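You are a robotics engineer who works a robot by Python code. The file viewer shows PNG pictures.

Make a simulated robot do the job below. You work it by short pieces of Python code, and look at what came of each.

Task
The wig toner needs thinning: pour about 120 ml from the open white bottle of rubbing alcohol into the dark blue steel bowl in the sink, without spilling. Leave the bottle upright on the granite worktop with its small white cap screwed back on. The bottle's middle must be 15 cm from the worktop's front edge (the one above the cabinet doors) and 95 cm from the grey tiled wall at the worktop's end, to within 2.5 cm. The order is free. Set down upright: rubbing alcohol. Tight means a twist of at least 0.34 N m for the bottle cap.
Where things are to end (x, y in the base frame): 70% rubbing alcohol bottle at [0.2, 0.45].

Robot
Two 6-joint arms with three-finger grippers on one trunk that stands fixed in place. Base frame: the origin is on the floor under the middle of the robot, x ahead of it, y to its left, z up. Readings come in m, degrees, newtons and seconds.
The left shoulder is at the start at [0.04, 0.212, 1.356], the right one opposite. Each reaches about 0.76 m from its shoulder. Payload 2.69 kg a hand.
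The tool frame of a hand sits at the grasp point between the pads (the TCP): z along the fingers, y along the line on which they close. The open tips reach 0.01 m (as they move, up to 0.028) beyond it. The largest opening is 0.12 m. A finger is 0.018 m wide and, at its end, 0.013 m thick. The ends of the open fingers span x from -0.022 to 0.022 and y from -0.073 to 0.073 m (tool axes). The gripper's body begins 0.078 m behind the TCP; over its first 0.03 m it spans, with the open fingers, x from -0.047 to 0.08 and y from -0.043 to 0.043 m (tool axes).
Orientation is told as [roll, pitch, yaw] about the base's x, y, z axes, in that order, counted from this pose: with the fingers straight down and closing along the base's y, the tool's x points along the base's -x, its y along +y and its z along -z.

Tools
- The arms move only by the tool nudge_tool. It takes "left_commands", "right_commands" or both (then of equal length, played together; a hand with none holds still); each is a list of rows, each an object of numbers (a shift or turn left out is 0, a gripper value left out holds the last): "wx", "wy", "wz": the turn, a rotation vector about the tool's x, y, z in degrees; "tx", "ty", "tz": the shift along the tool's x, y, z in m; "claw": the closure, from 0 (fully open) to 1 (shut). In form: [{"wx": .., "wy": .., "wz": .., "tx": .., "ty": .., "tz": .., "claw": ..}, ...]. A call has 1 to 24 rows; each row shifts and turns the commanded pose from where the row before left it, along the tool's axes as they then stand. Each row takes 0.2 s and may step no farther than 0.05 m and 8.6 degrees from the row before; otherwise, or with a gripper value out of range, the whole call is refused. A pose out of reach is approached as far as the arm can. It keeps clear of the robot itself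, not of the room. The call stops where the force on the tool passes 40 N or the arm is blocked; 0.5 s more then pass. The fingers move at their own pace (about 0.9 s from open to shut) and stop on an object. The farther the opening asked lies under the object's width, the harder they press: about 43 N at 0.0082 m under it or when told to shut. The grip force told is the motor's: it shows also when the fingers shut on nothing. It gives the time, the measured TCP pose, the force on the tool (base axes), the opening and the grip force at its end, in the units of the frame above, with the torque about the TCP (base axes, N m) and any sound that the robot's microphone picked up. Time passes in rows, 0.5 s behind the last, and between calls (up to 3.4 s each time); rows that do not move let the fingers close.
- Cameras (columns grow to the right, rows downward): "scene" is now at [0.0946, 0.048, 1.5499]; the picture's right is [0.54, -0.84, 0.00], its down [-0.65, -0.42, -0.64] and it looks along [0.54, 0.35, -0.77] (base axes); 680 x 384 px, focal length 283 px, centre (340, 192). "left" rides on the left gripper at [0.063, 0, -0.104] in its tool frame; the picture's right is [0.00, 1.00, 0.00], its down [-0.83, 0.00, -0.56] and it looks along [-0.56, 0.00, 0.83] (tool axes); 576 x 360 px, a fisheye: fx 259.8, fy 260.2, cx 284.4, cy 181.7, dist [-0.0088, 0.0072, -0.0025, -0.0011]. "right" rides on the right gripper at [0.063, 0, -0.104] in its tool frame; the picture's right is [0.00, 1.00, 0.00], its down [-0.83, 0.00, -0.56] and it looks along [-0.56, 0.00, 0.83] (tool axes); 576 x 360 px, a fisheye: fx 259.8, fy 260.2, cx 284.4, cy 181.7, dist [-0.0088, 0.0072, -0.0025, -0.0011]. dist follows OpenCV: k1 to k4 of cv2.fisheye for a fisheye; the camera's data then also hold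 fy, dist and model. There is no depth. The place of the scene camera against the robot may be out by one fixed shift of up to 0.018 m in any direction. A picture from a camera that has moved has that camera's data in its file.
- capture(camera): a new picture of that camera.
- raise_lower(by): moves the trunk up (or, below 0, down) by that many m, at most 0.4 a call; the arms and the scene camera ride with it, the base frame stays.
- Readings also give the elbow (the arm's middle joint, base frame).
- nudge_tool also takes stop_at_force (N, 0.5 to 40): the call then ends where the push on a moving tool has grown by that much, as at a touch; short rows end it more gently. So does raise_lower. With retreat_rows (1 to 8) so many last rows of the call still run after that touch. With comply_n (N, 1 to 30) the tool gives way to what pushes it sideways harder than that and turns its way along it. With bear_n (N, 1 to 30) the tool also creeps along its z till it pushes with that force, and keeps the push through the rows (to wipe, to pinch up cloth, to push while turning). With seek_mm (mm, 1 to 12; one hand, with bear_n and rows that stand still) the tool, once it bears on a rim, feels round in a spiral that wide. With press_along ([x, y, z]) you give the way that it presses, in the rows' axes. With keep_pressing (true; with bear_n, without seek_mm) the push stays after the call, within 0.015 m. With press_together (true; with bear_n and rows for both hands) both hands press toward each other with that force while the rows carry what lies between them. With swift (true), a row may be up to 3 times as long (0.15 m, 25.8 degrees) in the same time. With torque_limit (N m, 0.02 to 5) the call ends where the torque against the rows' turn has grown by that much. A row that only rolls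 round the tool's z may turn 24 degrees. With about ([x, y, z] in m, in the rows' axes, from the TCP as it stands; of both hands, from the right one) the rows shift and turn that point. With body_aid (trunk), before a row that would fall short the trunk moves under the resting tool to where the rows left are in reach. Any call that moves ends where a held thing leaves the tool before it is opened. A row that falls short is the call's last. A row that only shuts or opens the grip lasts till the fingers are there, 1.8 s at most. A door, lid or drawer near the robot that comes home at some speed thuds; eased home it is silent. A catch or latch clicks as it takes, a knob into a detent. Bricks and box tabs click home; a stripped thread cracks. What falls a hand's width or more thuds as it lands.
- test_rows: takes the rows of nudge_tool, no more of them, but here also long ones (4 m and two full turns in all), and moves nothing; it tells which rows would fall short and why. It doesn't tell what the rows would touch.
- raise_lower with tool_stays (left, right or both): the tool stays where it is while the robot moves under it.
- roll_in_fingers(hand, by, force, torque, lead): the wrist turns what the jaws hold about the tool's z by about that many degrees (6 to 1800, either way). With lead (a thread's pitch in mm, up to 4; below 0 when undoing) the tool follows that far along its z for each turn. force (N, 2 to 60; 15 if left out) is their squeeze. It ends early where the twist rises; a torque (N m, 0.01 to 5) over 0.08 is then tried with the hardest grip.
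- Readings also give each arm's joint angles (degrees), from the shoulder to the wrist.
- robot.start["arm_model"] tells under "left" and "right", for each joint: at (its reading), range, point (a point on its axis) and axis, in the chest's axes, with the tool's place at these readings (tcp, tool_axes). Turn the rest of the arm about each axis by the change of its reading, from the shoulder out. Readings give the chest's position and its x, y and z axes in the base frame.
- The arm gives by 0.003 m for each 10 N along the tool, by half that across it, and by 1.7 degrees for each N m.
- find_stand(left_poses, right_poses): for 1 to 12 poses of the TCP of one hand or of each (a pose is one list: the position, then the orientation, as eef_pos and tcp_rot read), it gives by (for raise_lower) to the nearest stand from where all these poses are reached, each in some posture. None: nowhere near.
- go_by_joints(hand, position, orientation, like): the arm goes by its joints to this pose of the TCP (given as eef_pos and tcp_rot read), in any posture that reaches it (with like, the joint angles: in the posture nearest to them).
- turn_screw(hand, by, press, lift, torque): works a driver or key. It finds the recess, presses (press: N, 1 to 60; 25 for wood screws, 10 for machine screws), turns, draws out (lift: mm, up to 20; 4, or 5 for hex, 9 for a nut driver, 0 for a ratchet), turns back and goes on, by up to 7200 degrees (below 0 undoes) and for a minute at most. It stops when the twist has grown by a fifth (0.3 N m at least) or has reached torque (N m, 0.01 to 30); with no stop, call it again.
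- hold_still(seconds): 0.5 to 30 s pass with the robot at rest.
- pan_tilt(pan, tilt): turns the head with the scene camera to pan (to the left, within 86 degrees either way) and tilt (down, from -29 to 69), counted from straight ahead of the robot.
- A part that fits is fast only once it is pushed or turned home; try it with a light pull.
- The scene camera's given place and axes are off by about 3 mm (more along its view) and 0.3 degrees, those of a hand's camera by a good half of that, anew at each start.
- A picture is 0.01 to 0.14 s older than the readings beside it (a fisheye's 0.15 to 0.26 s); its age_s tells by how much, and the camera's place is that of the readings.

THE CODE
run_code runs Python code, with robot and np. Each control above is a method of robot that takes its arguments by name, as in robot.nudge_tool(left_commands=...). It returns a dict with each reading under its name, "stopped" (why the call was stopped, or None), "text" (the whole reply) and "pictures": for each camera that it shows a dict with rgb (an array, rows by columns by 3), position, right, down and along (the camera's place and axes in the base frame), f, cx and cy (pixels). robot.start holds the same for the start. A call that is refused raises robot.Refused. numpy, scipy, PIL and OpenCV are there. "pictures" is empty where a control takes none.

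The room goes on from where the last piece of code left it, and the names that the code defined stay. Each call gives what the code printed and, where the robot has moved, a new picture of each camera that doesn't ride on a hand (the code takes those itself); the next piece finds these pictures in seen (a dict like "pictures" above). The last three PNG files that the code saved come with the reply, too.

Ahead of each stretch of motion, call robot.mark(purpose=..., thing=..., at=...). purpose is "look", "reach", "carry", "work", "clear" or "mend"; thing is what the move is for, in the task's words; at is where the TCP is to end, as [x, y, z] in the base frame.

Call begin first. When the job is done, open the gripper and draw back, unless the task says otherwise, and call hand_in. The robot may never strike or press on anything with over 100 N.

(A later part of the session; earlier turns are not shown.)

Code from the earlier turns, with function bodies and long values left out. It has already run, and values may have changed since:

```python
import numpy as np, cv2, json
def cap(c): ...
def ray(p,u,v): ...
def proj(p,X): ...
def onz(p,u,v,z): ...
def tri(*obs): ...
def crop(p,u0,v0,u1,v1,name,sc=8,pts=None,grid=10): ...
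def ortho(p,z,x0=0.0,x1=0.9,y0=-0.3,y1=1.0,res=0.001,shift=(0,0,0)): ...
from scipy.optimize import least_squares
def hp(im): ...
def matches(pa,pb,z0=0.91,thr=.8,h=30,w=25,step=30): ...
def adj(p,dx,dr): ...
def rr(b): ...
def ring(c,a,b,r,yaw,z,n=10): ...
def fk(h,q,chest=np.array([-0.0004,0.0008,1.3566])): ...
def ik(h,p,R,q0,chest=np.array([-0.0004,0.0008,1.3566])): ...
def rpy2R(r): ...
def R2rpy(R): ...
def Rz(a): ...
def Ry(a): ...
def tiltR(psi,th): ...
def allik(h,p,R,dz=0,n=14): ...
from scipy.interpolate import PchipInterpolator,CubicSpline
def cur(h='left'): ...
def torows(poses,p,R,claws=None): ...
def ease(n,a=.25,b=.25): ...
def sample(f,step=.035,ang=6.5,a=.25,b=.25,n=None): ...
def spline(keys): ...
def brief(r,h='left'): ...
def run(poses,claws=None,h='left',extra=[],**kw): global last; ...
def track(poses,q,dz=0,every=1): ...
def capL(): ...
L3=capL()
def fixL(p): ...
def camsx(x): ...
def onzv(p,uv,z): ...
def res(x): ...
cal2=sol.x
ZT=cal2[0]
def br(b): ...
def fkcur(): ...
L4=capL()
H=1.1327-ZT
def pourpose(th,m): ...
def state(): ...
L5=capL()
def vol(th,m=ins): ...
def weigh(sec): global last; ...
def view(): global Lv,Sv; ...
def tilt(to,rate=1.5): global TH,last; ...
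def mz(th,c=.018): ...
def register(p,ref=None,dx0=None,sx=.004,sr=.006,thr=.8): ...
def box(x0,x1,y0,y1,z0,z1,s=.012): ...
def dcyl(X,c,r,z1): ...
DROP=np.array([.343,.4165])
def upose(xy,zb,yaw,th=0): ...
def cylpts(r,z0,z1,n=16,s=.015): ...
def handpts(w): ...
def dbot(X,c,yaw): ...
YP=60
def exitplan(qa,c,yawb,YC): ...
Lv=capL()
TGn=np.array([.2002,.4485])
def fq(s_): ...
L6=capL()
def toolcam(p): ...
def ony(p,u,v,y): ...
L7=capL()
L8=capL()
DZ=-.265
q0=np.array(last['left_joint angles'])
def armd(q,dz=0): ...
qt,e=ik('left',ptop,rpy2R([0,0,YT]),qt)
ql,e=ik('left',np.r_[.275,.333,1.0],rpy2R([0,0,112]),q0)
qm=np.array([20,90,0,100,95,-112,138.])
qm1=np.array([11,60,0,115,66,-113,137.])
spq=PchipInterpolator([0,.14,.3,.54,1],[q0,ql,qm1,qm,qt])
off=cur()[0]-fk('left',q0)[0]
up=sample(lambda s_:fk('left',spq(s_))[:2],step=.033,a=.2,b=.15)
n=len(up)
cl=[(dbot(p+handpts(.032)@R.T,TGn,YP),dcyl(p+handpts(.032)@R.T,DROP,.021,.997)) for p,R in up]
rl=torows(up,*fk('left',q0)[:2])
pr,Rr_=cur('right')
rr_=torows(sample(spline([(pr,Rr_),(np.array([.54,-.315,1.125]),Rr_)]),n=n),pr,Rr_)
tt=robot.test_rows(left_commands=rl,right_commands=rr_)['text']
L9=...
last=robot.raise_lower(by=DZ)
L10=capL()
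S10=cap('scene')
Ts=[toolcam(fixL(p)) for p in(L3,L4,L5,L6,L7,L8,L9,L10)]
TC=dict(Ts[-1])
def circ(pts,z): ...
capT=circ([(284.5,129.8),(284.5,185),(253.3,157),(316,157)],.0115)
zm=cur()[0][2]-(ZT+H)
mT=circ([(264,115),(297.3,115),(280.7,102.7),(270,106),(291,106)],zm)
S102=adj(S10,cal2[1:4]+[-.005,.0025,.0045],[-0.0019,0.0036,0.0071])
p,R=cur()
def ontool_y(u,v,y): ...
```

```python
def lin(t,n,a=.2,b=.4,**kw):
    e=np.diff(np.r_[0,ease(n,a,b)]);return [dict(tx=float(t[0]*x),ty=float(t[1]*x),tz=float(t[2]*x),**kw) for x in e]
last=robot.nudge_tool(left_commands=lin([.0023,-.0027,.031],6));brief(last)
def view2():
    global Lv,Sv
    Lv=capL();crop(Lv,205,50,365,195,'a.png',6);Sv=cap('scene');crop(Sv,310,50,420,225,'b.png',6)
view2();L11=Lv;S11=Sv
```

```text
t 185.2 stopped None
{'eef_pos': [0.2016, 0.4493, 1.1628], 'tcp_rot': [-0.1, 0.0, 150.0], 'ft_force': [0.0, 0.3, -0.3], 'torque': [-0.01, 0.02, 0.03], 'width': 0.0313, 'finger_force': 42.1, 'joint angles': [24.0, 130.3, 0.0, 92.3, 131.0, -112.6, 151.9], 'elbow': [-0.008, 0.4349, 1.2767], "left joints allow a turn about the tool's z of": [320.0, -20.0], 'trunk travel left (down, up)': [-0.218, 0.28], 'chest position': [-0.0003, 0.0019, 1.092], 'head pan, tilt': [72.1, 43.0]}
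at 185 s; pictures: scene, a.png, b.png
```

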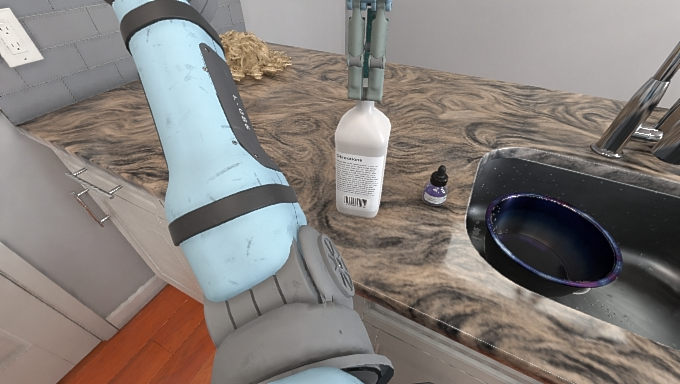

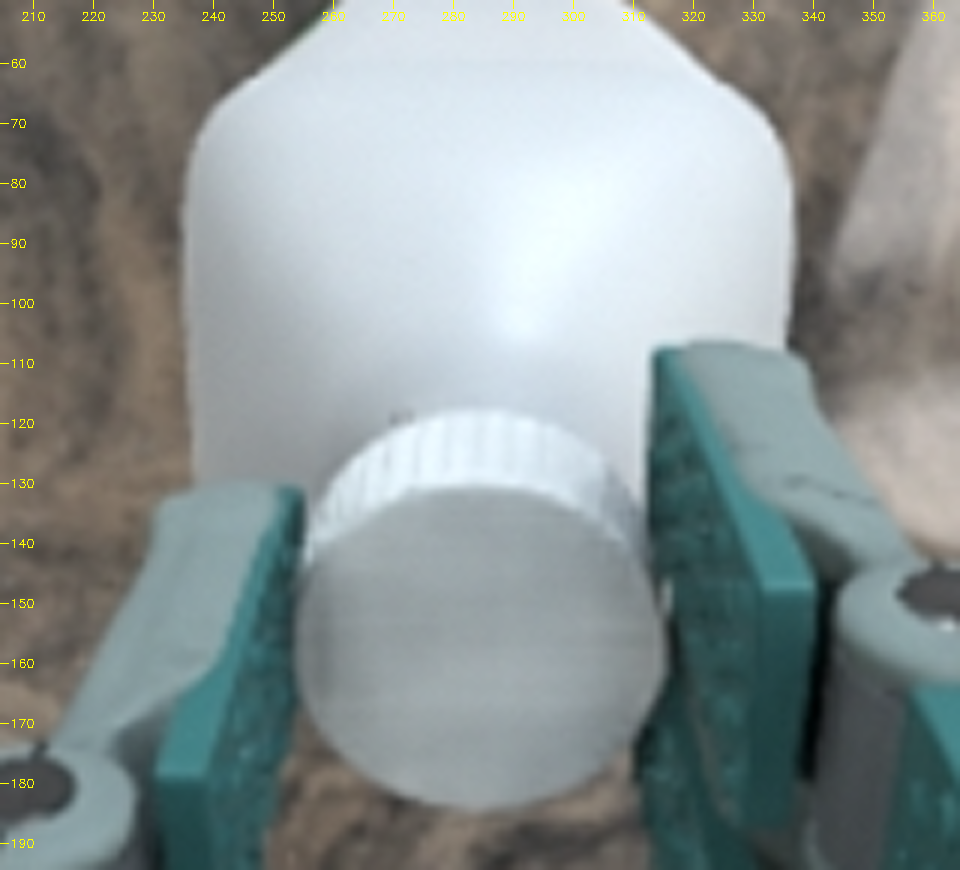

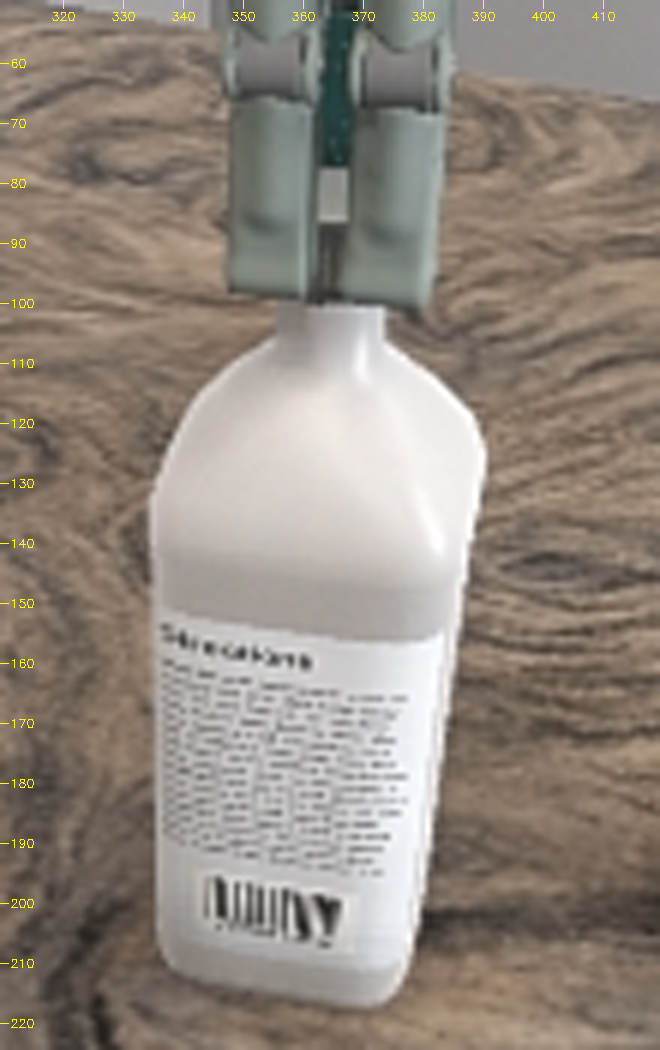

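```python
robot.mark(purpose='work',thing='screw the small white cap onto the bottle',at=[.2012,.449,1.147])
last=robot.nudge_tool(left_commands=[dict(ty=.0003,tz=.002)]+[dict(tz=.0015)]*10,stop_at_force=4);brief(last)
view2()
```

```text
t 187.8 stopped stopped in row 10 (left hand): the force on the tool changed by as much as was asked; the commanded pose now lies on the row's line, as far along as the tool got
{'eef_pos': [0.2007, 0.4492, 1.1504], 'tcp_rot': [-0.1, 0.0, 150.0], 'ft_force': [-0.3, -0.3, 0.3], 'torque': [0.04, -0.05, 0.02], 'width': 0.0313, 'finger_force': 43.4, 'joint angles': [26.2, 127.1, 0.0, 95.5, 129.1, -112.8, 154.7], 'elbow': [-0.0138, 0.4452, 1.2646], "left joints allow a turn about the tool's z of": [320.0, -10.0], 'trunk travel left (down, up)': [-0.218, 0.279], 'chest position': [-0.0002, 0.0019, 1.092], 'head pan, tilt': [72.1, 43.0], 'stopped in row 10 (left hand)': "the force on the tool changed by as much as was asked; the commanded pose now lies on the row's line, as far along as the tool got"}
at 188 s; pictures: scene, a.png, b.png
```

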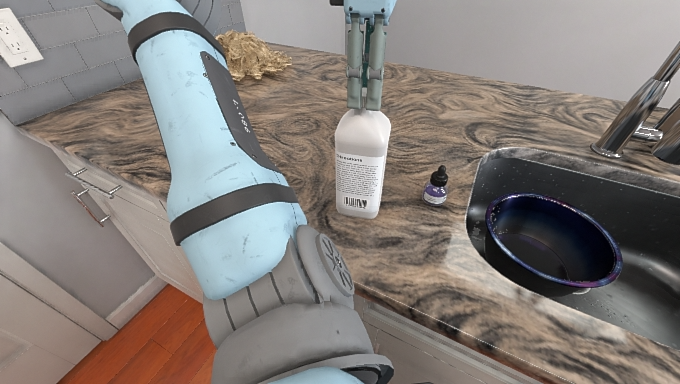

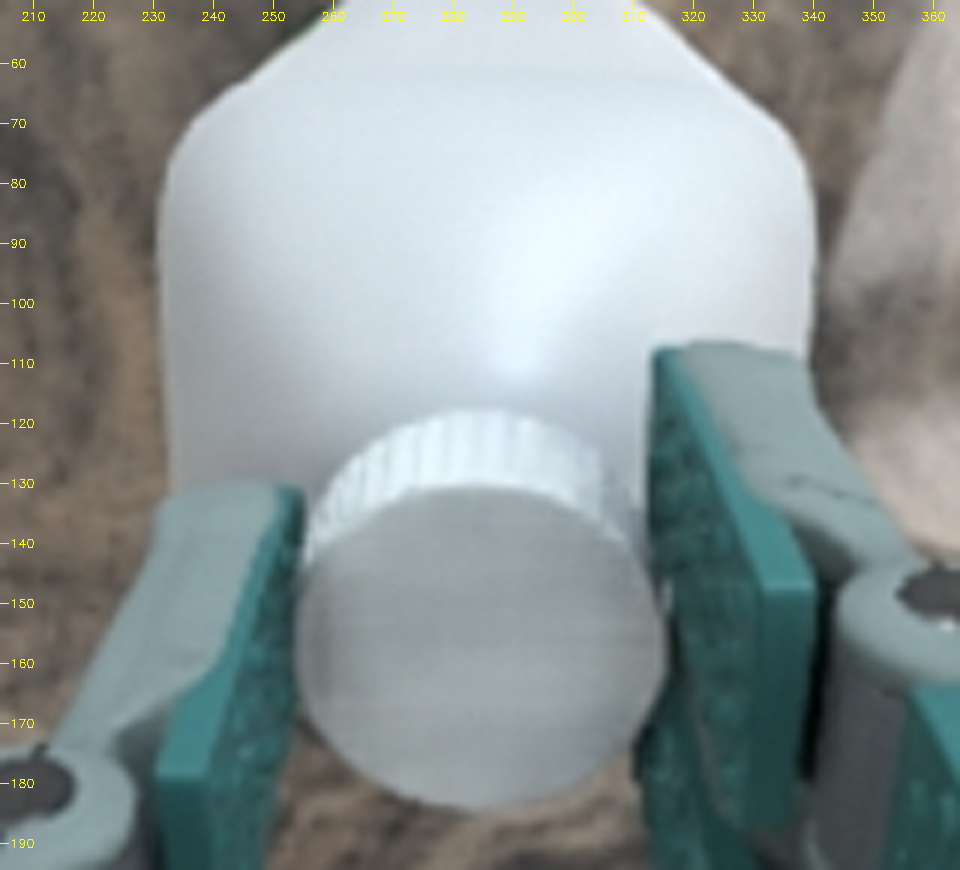

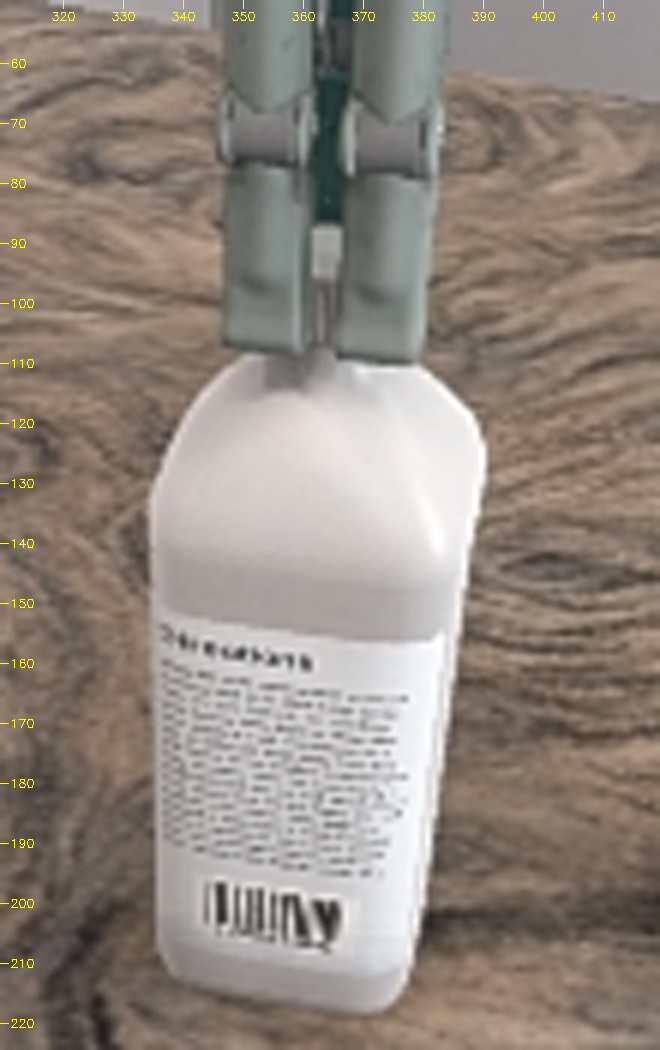

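```python
S12=Sv
last=robot.nudge_tool(left_commands=[dict(),dict(wz=5),dict(wz=10)]+[dict(wz=15)]*12,bear_n=10,torque_limit=.25);brief(last)
view2()
```

```text
t 191.3 stopped None
{'eef_pos': [0.2006, 0.4489, 1.1492], 'tcp_rot': [-0.1, 0.1, -44.7], 'ft_force': [0.7, 1.6, 9.2], 'torque': [-0.02, 0.1, 0.04], 'width': 0.0313, 'finger_force': 43.3, 'joint angles': [26.7, 126.3, 0.0, 95.9, 128.6, -113.1, -39.4], 'elbow': [-0.0122, 0.4477, 1.2597], "left joints allow a turn about the tool's z of": [130.0, -210.0], 'trunk travel left (down, up)': [-0.218, 0.279], 'chest position': [-0.0003, -0.0009, 1.0919], 'head pan, tilt': [72.1, 43.0]}
at 191 s; pictures: scene, a.png, b.png
```

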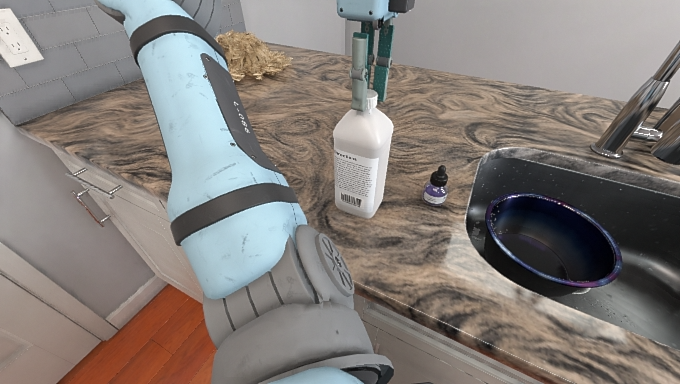

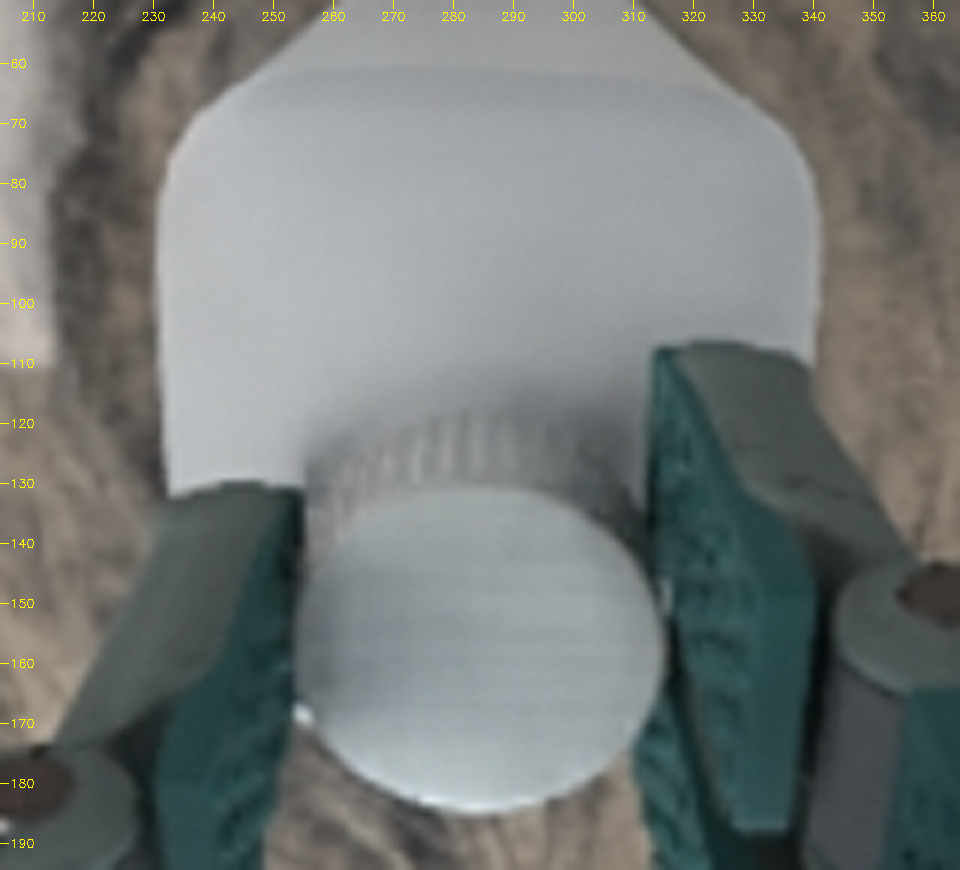

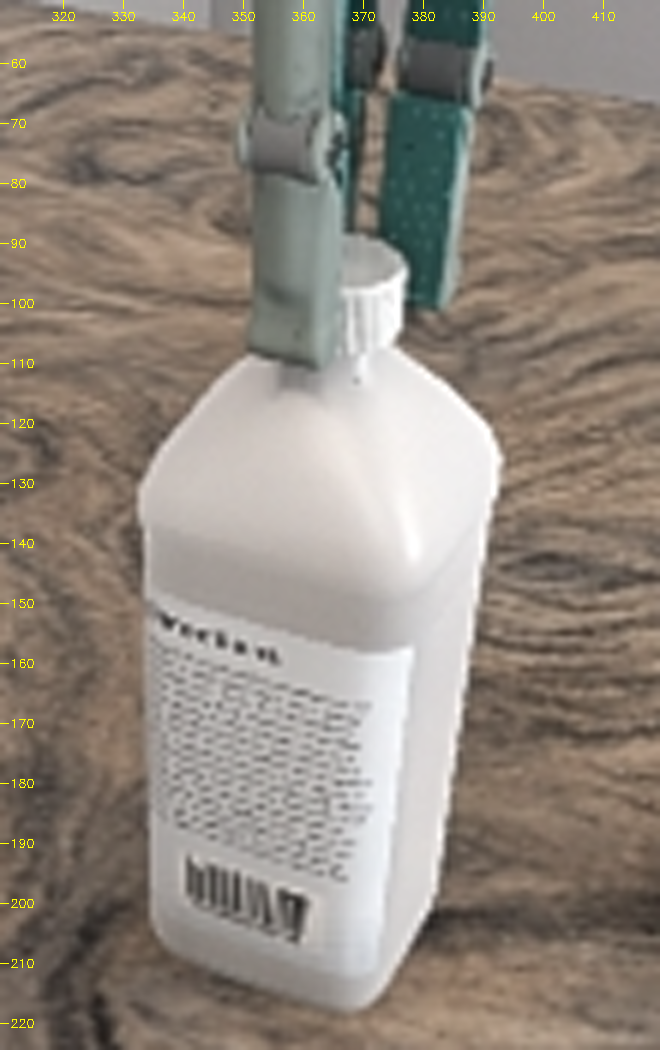

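```python
last=robot.nudge_tool(left_commands=[dict()]*4+[dict(wz=4)]+[dict(wz=8)]*14+[dict(wz=4)],bear_n=25,torque_limit=.42);brief(last)
view2()
```

```text
t 195.7 stopped None
{'eef_pos': [0.2007, 0.4488, 1.1468], 'tcp_rot': [-0.7, 0.4, -164.6], 'ft_force': [1.8, 2.5, 23.0], 'torque': [0.37, -0.07, 0.03], 'width': 0.0313, 'finger_force': 42.5, 'joint angles': [27.2, 126.0, 0.0, 97.0, 127.7, -112.8, -158.8], 'elbow': [-0.013, 0.4503, 1.2575], "left joints allow a turn about the tool's z of": [10.0, -330.0], 'trunk travel left (down, up)': [-0.218, 0.279], 'chest position': [-0.0006, -0.0018, 1.091], 'head pan, tilt': [72.1, 43.0]}
at 196 s; pictures: scene, a.png, b.png
```

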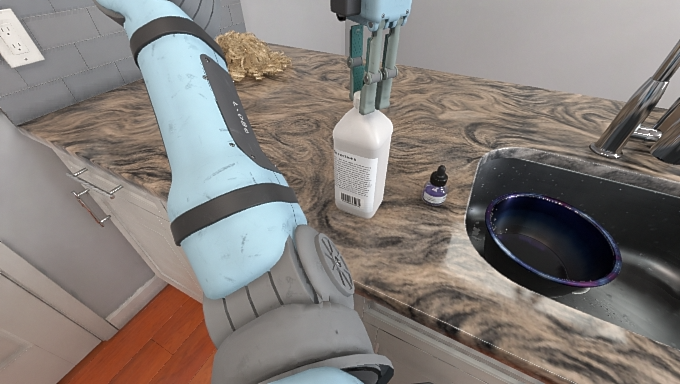

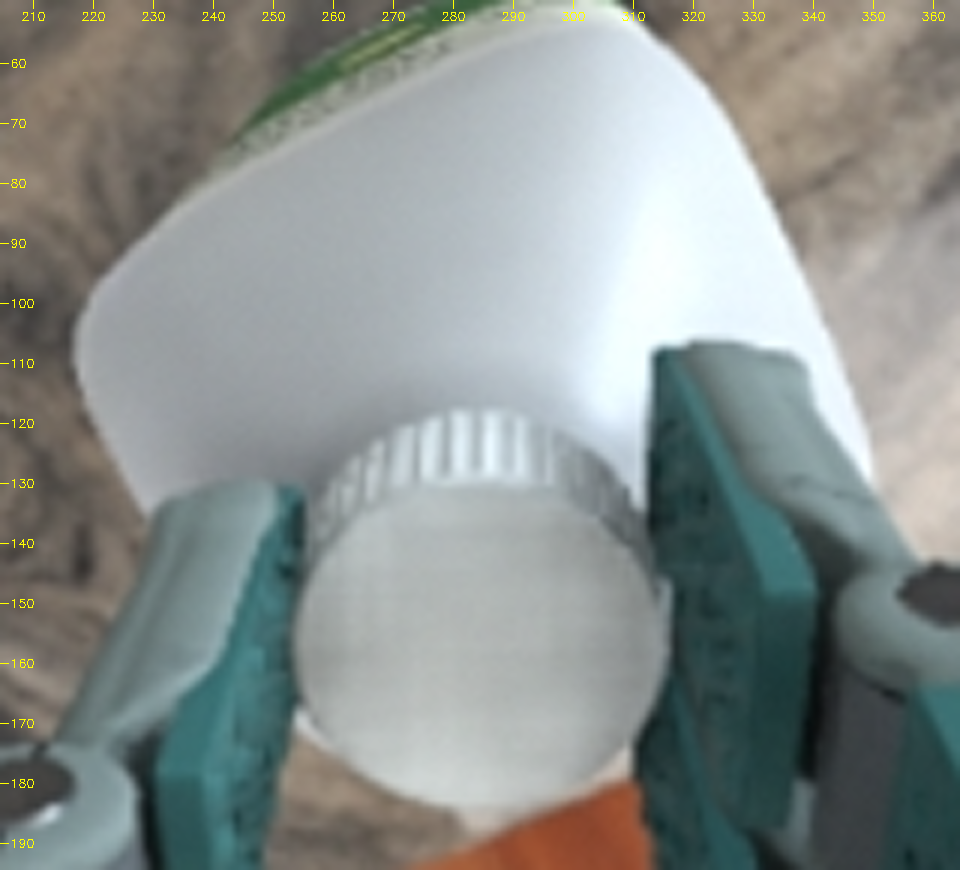

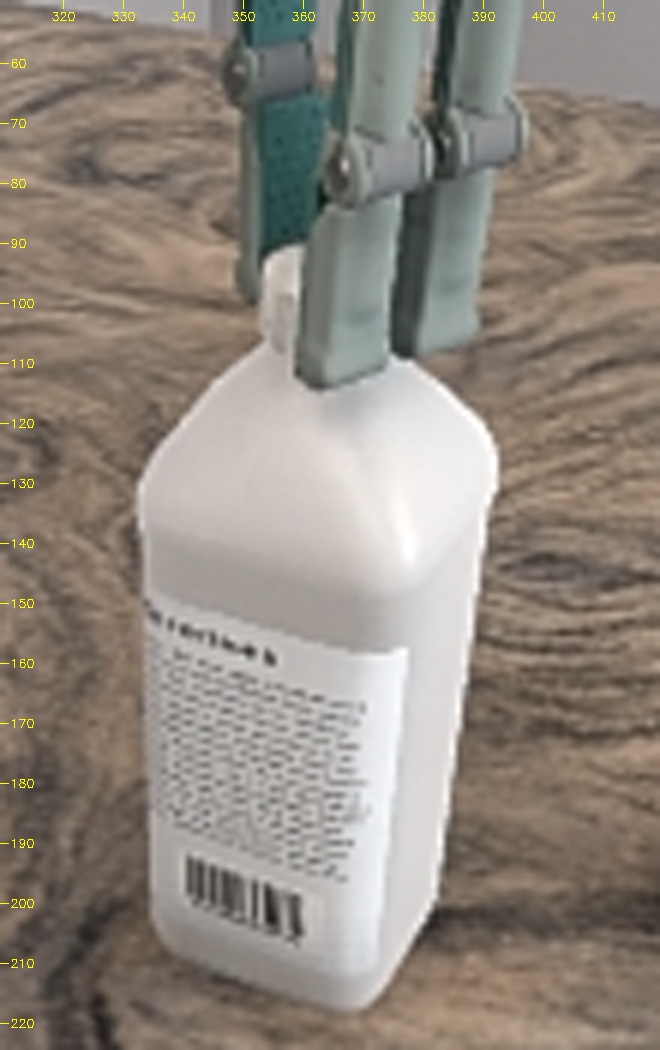

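```python
last=robot.hold_still(seconds=.5);brief(last)
```

```text
t 196.2 stopped None
{'eef_pos': [0.2007, 0.4487, 1.1468], 'tcp_rot': [-0.8, 0.6, -164.6], 'ft_force': [3.1, 2.4, 23.3], 'mean force': [3.07, 3.1, 23.15], 'torque': [0.36, -0.04, 0.01], 'width': 0.0313, 'finger_force': 43.0, 'joint angles': [27.2, 126.0, 0.0, 97.0, 127.7, -112.9, -158.9], 'elbow': [-0.013, 0.4503, 1.2575], 'trunk travel left (down, up)': [-0.218, 0.279], 'chest position': [-0.0006, -0.0019, 1.091], 'head pan, tilt': [72.1, 43.0]}
at 196 s; pictures: scene
```

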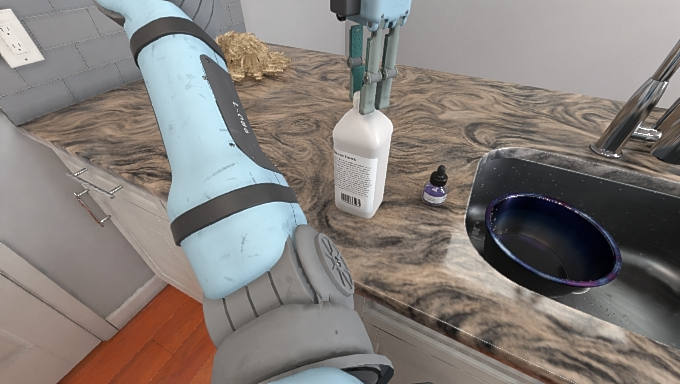

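```python
last=robot.nudge_tool(left_commands=[dict(tz=-.0015),dict(tz=-.0015)]);brief(last)
F=last['left_ft_force'][2]
if F>3:
    k=(23.2-F)/.003;d=min(.005,(F-1)/k)
    last=robot.nudge_tool(left_commands=[dict(tz=-d/2),dict(tz=-d/2)]);brief(last)
```

```text
t 196.8 stopped None
{'eef_pos': [0.2012, 0.4491, 1.1468], 'tcp_rot': [-0.7, 0.3, -164.6], 'ft_force': [2.0, 1.9, 12.9], 'torque': [0.33, -0.02, 0.0], 'width': 0.0313, 'finger_force': 42.7, 'joint angles': [27.0, 126.1, 0.0, 96.8, 127.9, -112.8, -159.0], 'elbow': [-0.013, 0.4503, 1.2575], "left joints allow a turn about the tool's z of": [10.0, -330.0], 'trunk travel left (down, up)': [-0.218, 0.279], 'chest position': [-0.0003, -0.0014, 1.0909], 'head pan, tilt': [72.1, 43.0]}
t 197.7 stopped None
{'eef_pos': [0.2016, 0.4498, 1.1471], 'tcp_rot': [-0.7, 0.2, -164.8], 'ft_force': [1.2, 1.1, 5.4], 'torque': [0.32, -0.06, -0.03], 'width': 0.0313, 'finger_force': 42.8, 'joint angles': [27.0, 126.2, 0.0, 96.8, 128.1, -112.9, -159.1], 'elbow': [-0.0125, 0.4484, 1.2572], "left joints allow a turn about the tool's z of": [10.0, -330.0], 'trunk travel left (down, up)': [-0.218, 0.279], 'chest position': [0.0002, 0.0002, 1.0915], 'head pan, tilt': [72.1, 43.0]}
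at 198 s; pictures: scene
```

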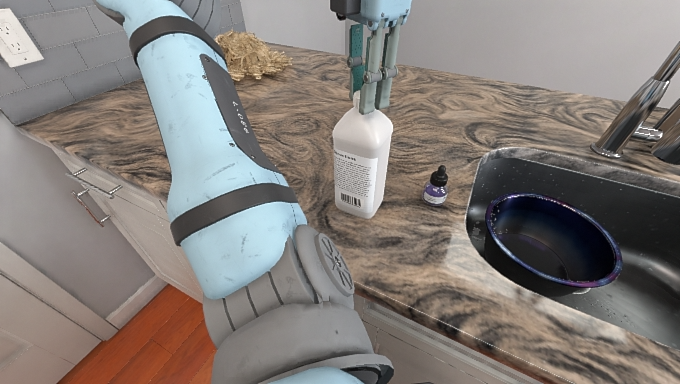

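```python
last=robot.nudge_tool(left_commands=[dict(tz=-.0016),dict(claw=.6),dict(wz=-8),dict(wz=-17)]+[dict(wz=-22)]*8+[dict(wz=-16),dict(wz=-8)]);brief(last)
view2()
```

```text
t 201.0 stopped None
{'eef_pos': [0.2028, 0.4516, 1.1474], 'tcp_rot': [-0.1, 0.2, 60.1], 'ft_force': [0.9, 0.4, -0.4], 'torque': [0.01, 0.01, -0.02], 'width': 0.0479, 'finger_force': 0.0, 'joint angles': [26.6, 126.0, 0.0, 95.9, 128.4, -113.0, 65.5], 'elbow': [-0.0133, 0.4479, 1.2598], "left joints allow a turn about the tool's z of": [230.0, -100.0], 'trunk travel left (down, up)': [-0.218, 0.279], 'chest position': [0.0001, 0.0006, 1.0916], 'head pan, tilt': [72.1, 43.0]}
at 201 s; pictures: scene, a.png, b.png
```

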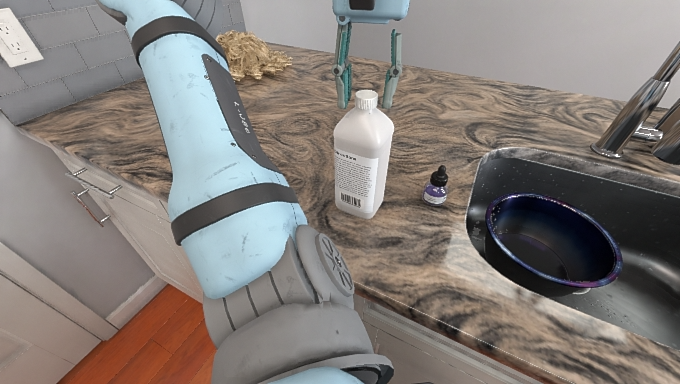

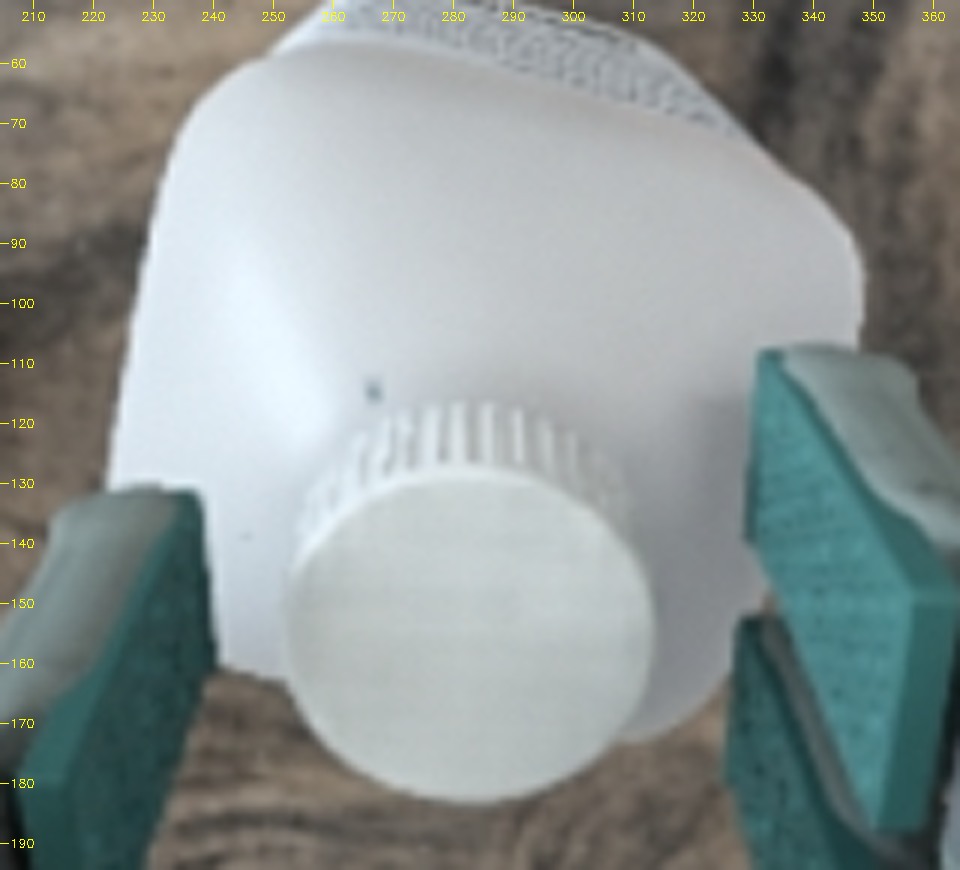

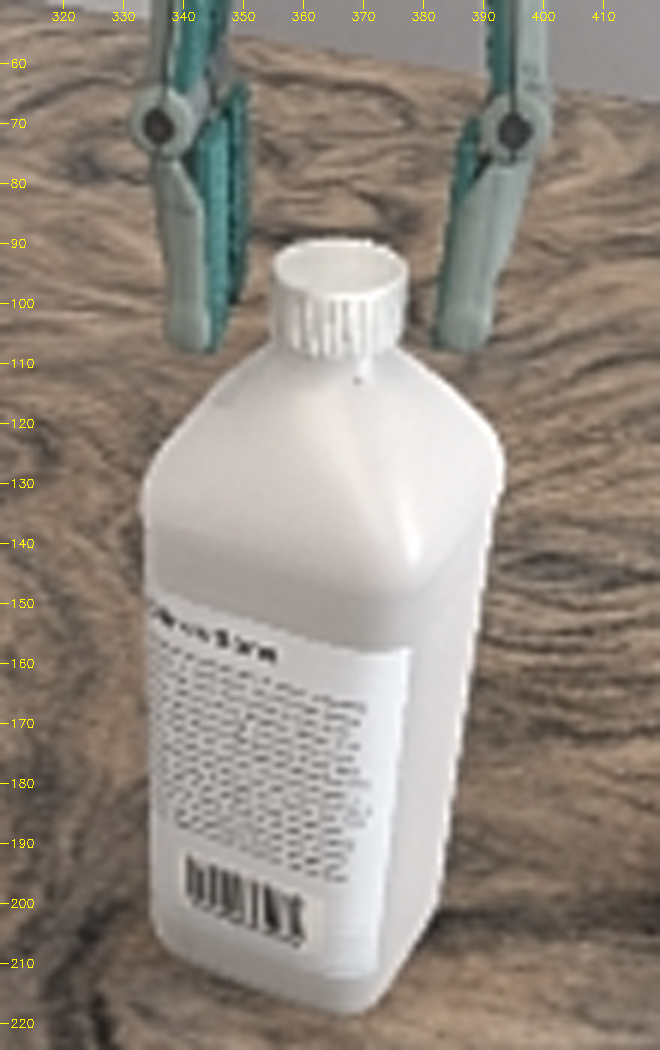

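```python
S13=Sv
last=robot.nudge_tool(left_commands=[dict(tx=.0006,ty=-.0008,tz=.0006,claw=.66),dict(claw=1)]);brief(last)
last=robot.nudge_tool(left_commands=[dict()]*5+[dict(wz=3)]+[dict(wz=5)]*18,bear_n=28,torque_limit=.38);brief(last)
view2()
```

```text
t 201.7 stopped None
{'eef_pos': [0.2031, 0.4484, 1.1444], 'tcp_rot': [-0.1, 0.2, 60.1], 'ft_force': [-0.3, -0.5, 0.1], 'torque': [-0.01, -0.03, 0.01], 'width': 0.0312, 'finger_force': 43.1, 'joint angles': [26.8, 125.8, 0.0, 96.5, 128.5, -112.8, 66.0], 'elbow': [-0.0122, 0.4521, 1.2561], "left joints allow a turn about the tool's z of": [230.0, -100.0], 'trunk travel left (down, up)': [-0.218, 0.279], 'chest position': [0.0001, 0.0005, 1.0916], 'head pan, tilt': [72.1, 43.0]}
t 206.7 stopped stopped in row 18 (left hand): the torque grew by the amount asked; the commanded pose is now the measured one
{'eef_pos': [0.2008, 0.4493, 1.145], 'tcp_rot': [-0.3, 0.0, 2.4], 'ft_force': [-0.7, -2.3, 5.1], 'torque': [-0.09, 0.07, 0.0], 'width': 0.0312, 'finger_force': 42.4, 'joint angles': [27.4, 125.4, 0.0, 96.8, 128.3, -113.2, 8.7], 'elbow': [-0.0106, 0.45, 1.2566], "left joints allow a turn about the tool's z of": [180.0, -160.0], 'trunk travel left (down, up)': [-0.218, 0.279], 'chest position': [-0.0001, 0.0001, 1.0914], 'head pan, tilt': [72.1, 43.0], 'stopped in row 18 (left hand)': 'the torque grew by the amount asked; the commanded pose is now the measured one'}
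at 207 s; pictures: scene, a.png, b.png
```

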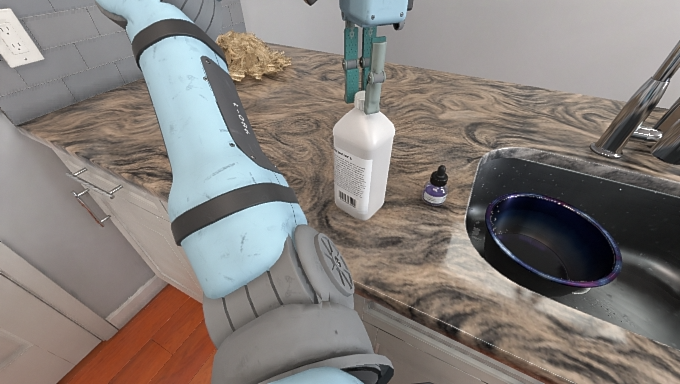

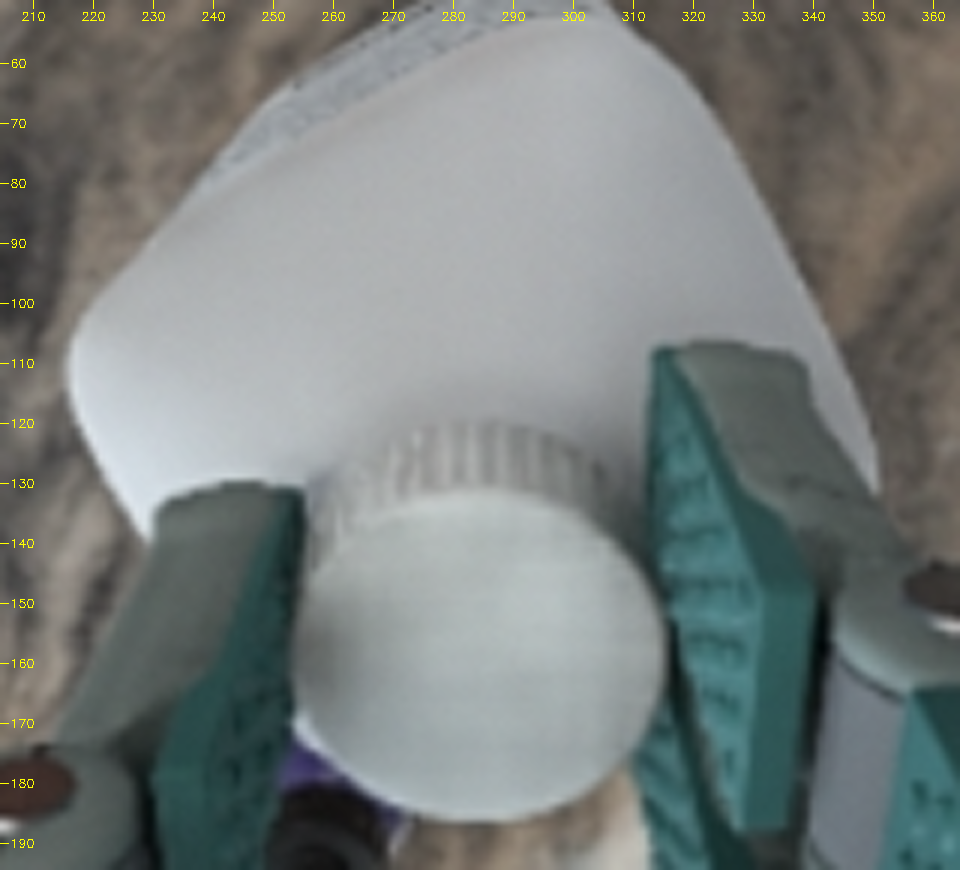

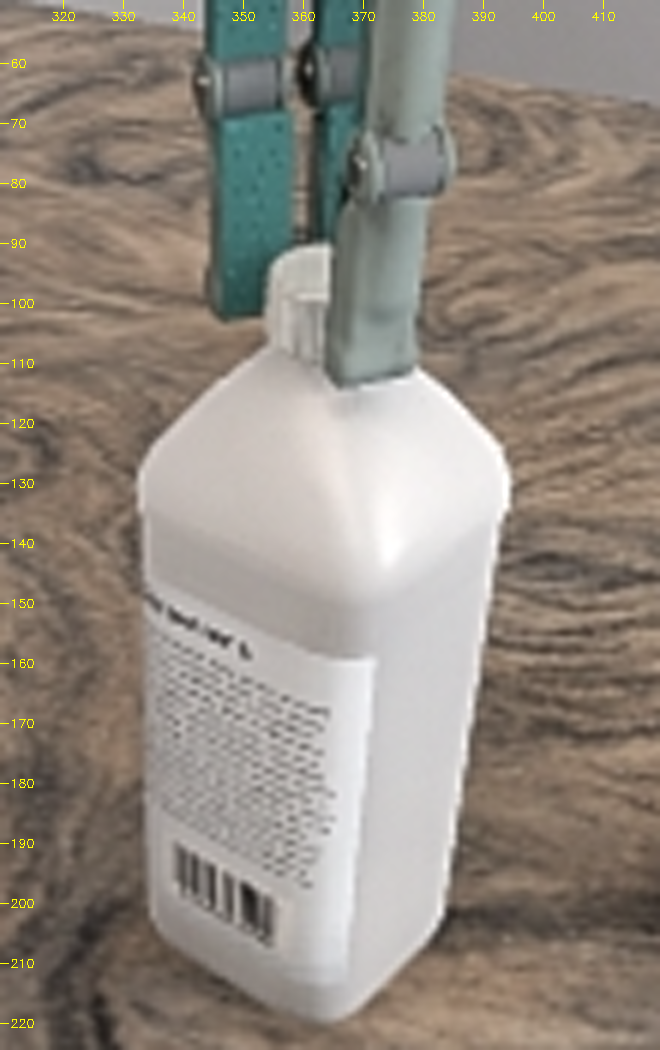

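```python
S14=Sv;L14=Lv
last=robot.nudge_tool(left_commands=[dict()]*5,bear_n=30);brief(last)
F=last['left_ft_force'][2];d=float(np.clip((34.5-F)*.0003,0,.003))
last=robot.nudge_tool(left_commands=[dict(tz=d/2),dict(tz=d/2)]+[dict(wz=1)]*7,torque_limit=.55);brief(last)
for i in range(3):
    last=robot.hold_still(seconds=.5);print(last['left_torque'],last['left_mean force'],last['left_tcp_rot'])
view2()
```

```text
t 208.0 stopped None
{'eef_pos': [0.2008, 0.447, 1.144], 'tcp_rot': [0.1, -0.4, 2.7], 'ft_force': [1.2, 4.2, 30.4], 'mean force': [0.98, 2.7, 25.19], 'torque': [-0.1, 0.04, -0.05], 'width': 0.0312, 'finger_force': 43.2, 'joint angles': [27.9, 124.9, 0.0, 97.3, 127.7, -113.2, 9.1], 'elbow': [-0.0135, 0.4517, 1.2539], "left joints allow a turn about the tool's z of": [180.0, -160.0], 'trunk travel left (down, up)': [-0.218, 0.279], 'chest position': [0.0006, -0.0036, 1.0922], 'head pan, tilt': [72.1, 43.0]}
t 211.0 stopped None
{'eef_pos': [0.1994, 0.4446, 1.1452], 'tcp_rot': [-0.1, -0.4, -3.8], 'ft_force': [1.9, -0.9, 30.2], 'torque': [-0.23, -0.07, 0.4], 'width': 0.0312, 'finger_force': 42.2, 'joint angles': [27.9, 124.8, 0.0, 97.4, 127.9, -113.2, 2.9], 'elbow': [-0.0136, 0.4529, 1.2525], "left joints allow a turn about the tool's z of": [170.0, -160.0], 'trunk travel left (down, up)': [-0.218, 0.279], 'chest position': [-0.0012, -0.0036, 1.0922], 'head pan, tilt': [72.1, 43.0]}
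[-0.27, -0.12, 0.34] [1.99, -1.51, 30.23] [0.0, -0.2, -3.9]
[-0.21, -0.08, 0.28] [1.67, -1.7, 30.88] [0.0, -0.4, -3.9]
[-0.19, -0.01, 0.26] [1.53, -1.44, 31.01] [0.0, -0.4, -3.9]
at 213 s; pictures: scene, a.png, b.png
```

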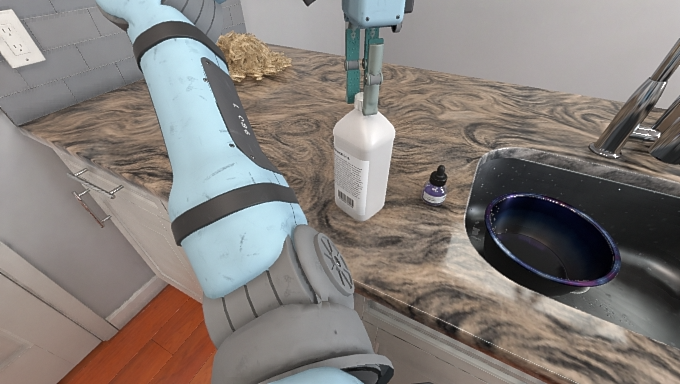

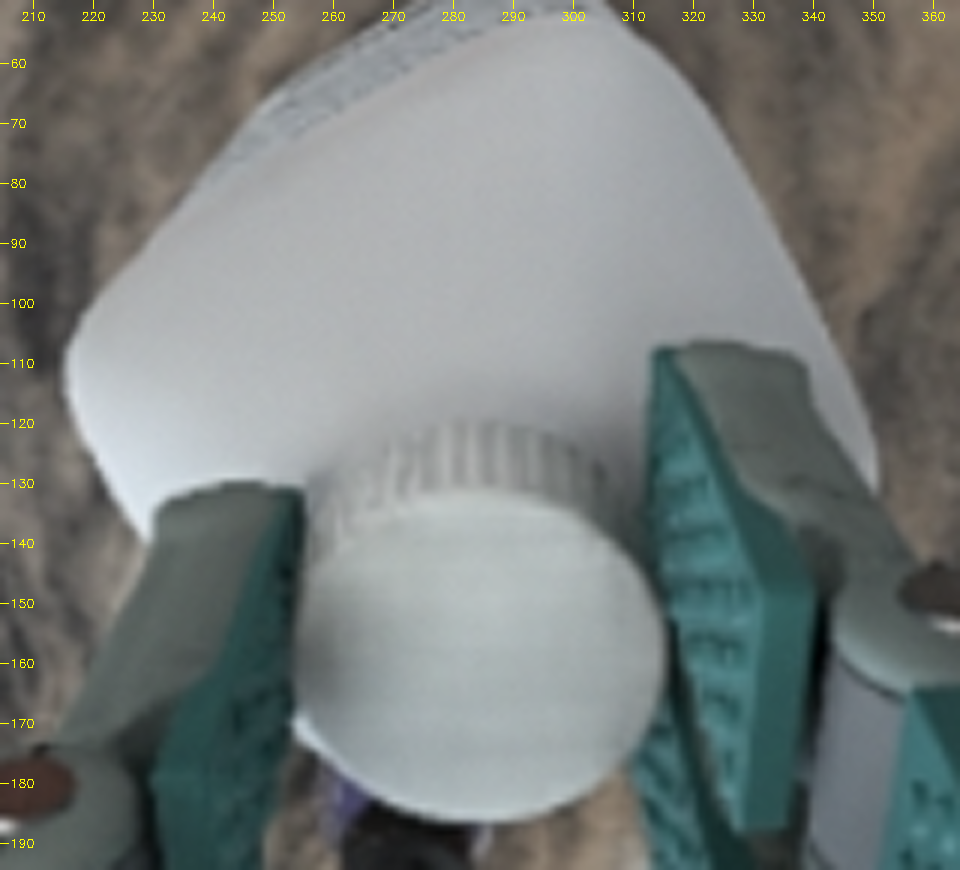

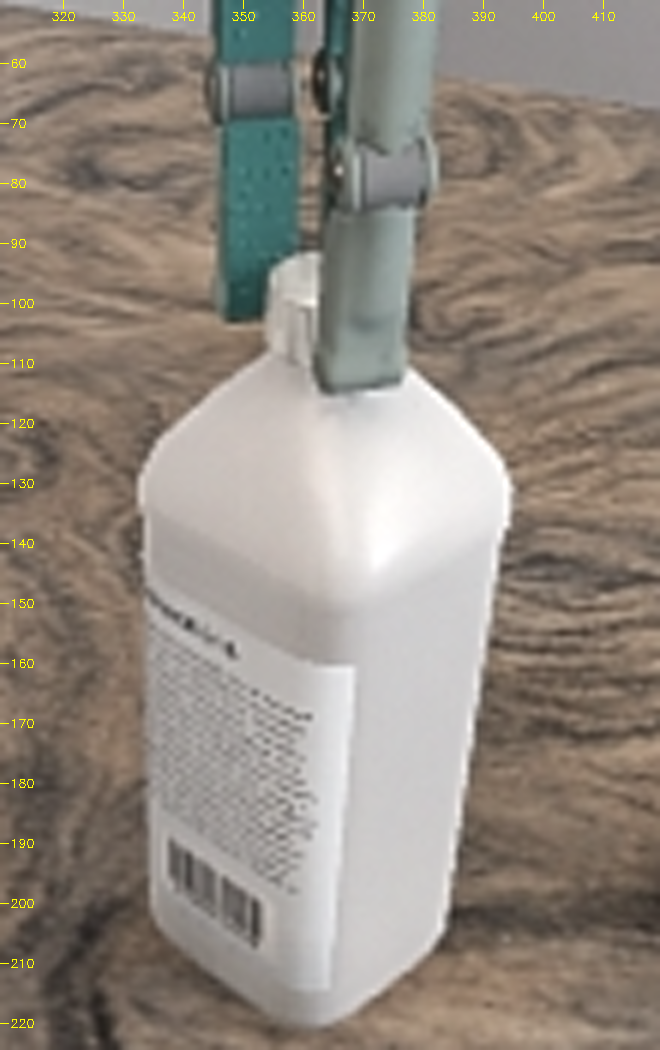

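```python
robot.mark(purpose='clear',thing='capped bottle of rubbing alcohol',at=[.201,.449,1.325])
last=robot.nudge_tool(left_commands=[dict(tz=-.0025),dict(tz=-.004),dict(tz=-.003)]);brief(last)
F=last['left_ft_force'][2]
if abs(F)<9:
    last=robot.nudge_tool(left_commands=[dict(tz=-max(F,0)*.0003),dict(claw=.6),dict(claw=.2)]);brief(last)
    if last['left_width']>.08:
        last=robot.raise_lower(by=.18);brief(last)
Lv=capL();Sv=cap('scene')
crop(Lv,0,0,576,360,'a.png',2,None,50);crop(Sv,310,150,620,350,'b.png',4,None,20)
```

```text
t 213.5 stopped None
{'eef_pos': [0.2001, 0.4486, 1.1452], 'tcp_rot': [-0.6, 0.0, -4.7], 'ft_force': [-1.0, -2.4, 5.8], 'torque': [-0.36, -0.03, -0.05], 'width': 0.0312, 'finger_force': 43.0, 'joint angles': [27.6, 125.1, 0.0, 96.5, 128.4, -113.5, 1.4], 'elbow': [-0.0121, 0.4527, 1.2528], "left joints allow a turn about the tool's z of": [170.0, -170.0], 'trunk travel left (down, up)': [-0.218, 0.279], 'chest position': [0.0003, -0.0005, 1.0916], 'head pan, tilt': [72.1, 43.0]}
t 214.7 stopped None
{'eef_pos': [0.1988, 0.4503, 1.146], 'tcp_rot': [-0.1, -0.3, -4.8], 'ft_force': [1.1, 0.1, -0.1], 'mean force': [-0.04, -0.3, 0.16], 'torque': [-0.03, 0.01, 0.02], 'width': 0.0957, 'finger_force': 0.1, 'joint angles': [27.7, 125.2, 0.0, 96.8, 128.0, -113.4, 1.3], 'elbow': [-0.0155, 0.4506, 1.2542], "left joints allow a turn about the tool's z of": [170.0, -170.0], 'trunk travel left (down, up)': [-0.218, 0.279], 'chest position': [0.0, -0.0002, 1.0918], 'head pan, tilt': [72.1, 43.0]}
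t 217.5 stopped None
{'eef_pos': [0.1999, 0.4509, 1.3235], 'tcp_rot': [-0.1, -0.3, -4.8], 'ft_force': [0.2, 1.2, -0.2], 'torque': [0.01, 0.07, -0.02], 'width': 0.0957, 'finger_force': 0.0, 'joint angles': [27.6, 125.1, 0.0, 97.0, 127.9, -113.3, 1.5], 'elbow': [-0.0141, 0.4524, 1.4334], 'trunk travel left (down, up)': [-0.398, 0.099], 'chest position': [0.0004, 0.0003, 1.2714], 'head pan, tilt': [72.1, 43.0]}
at 218 s; pictures: scene, a.png, b.png
```

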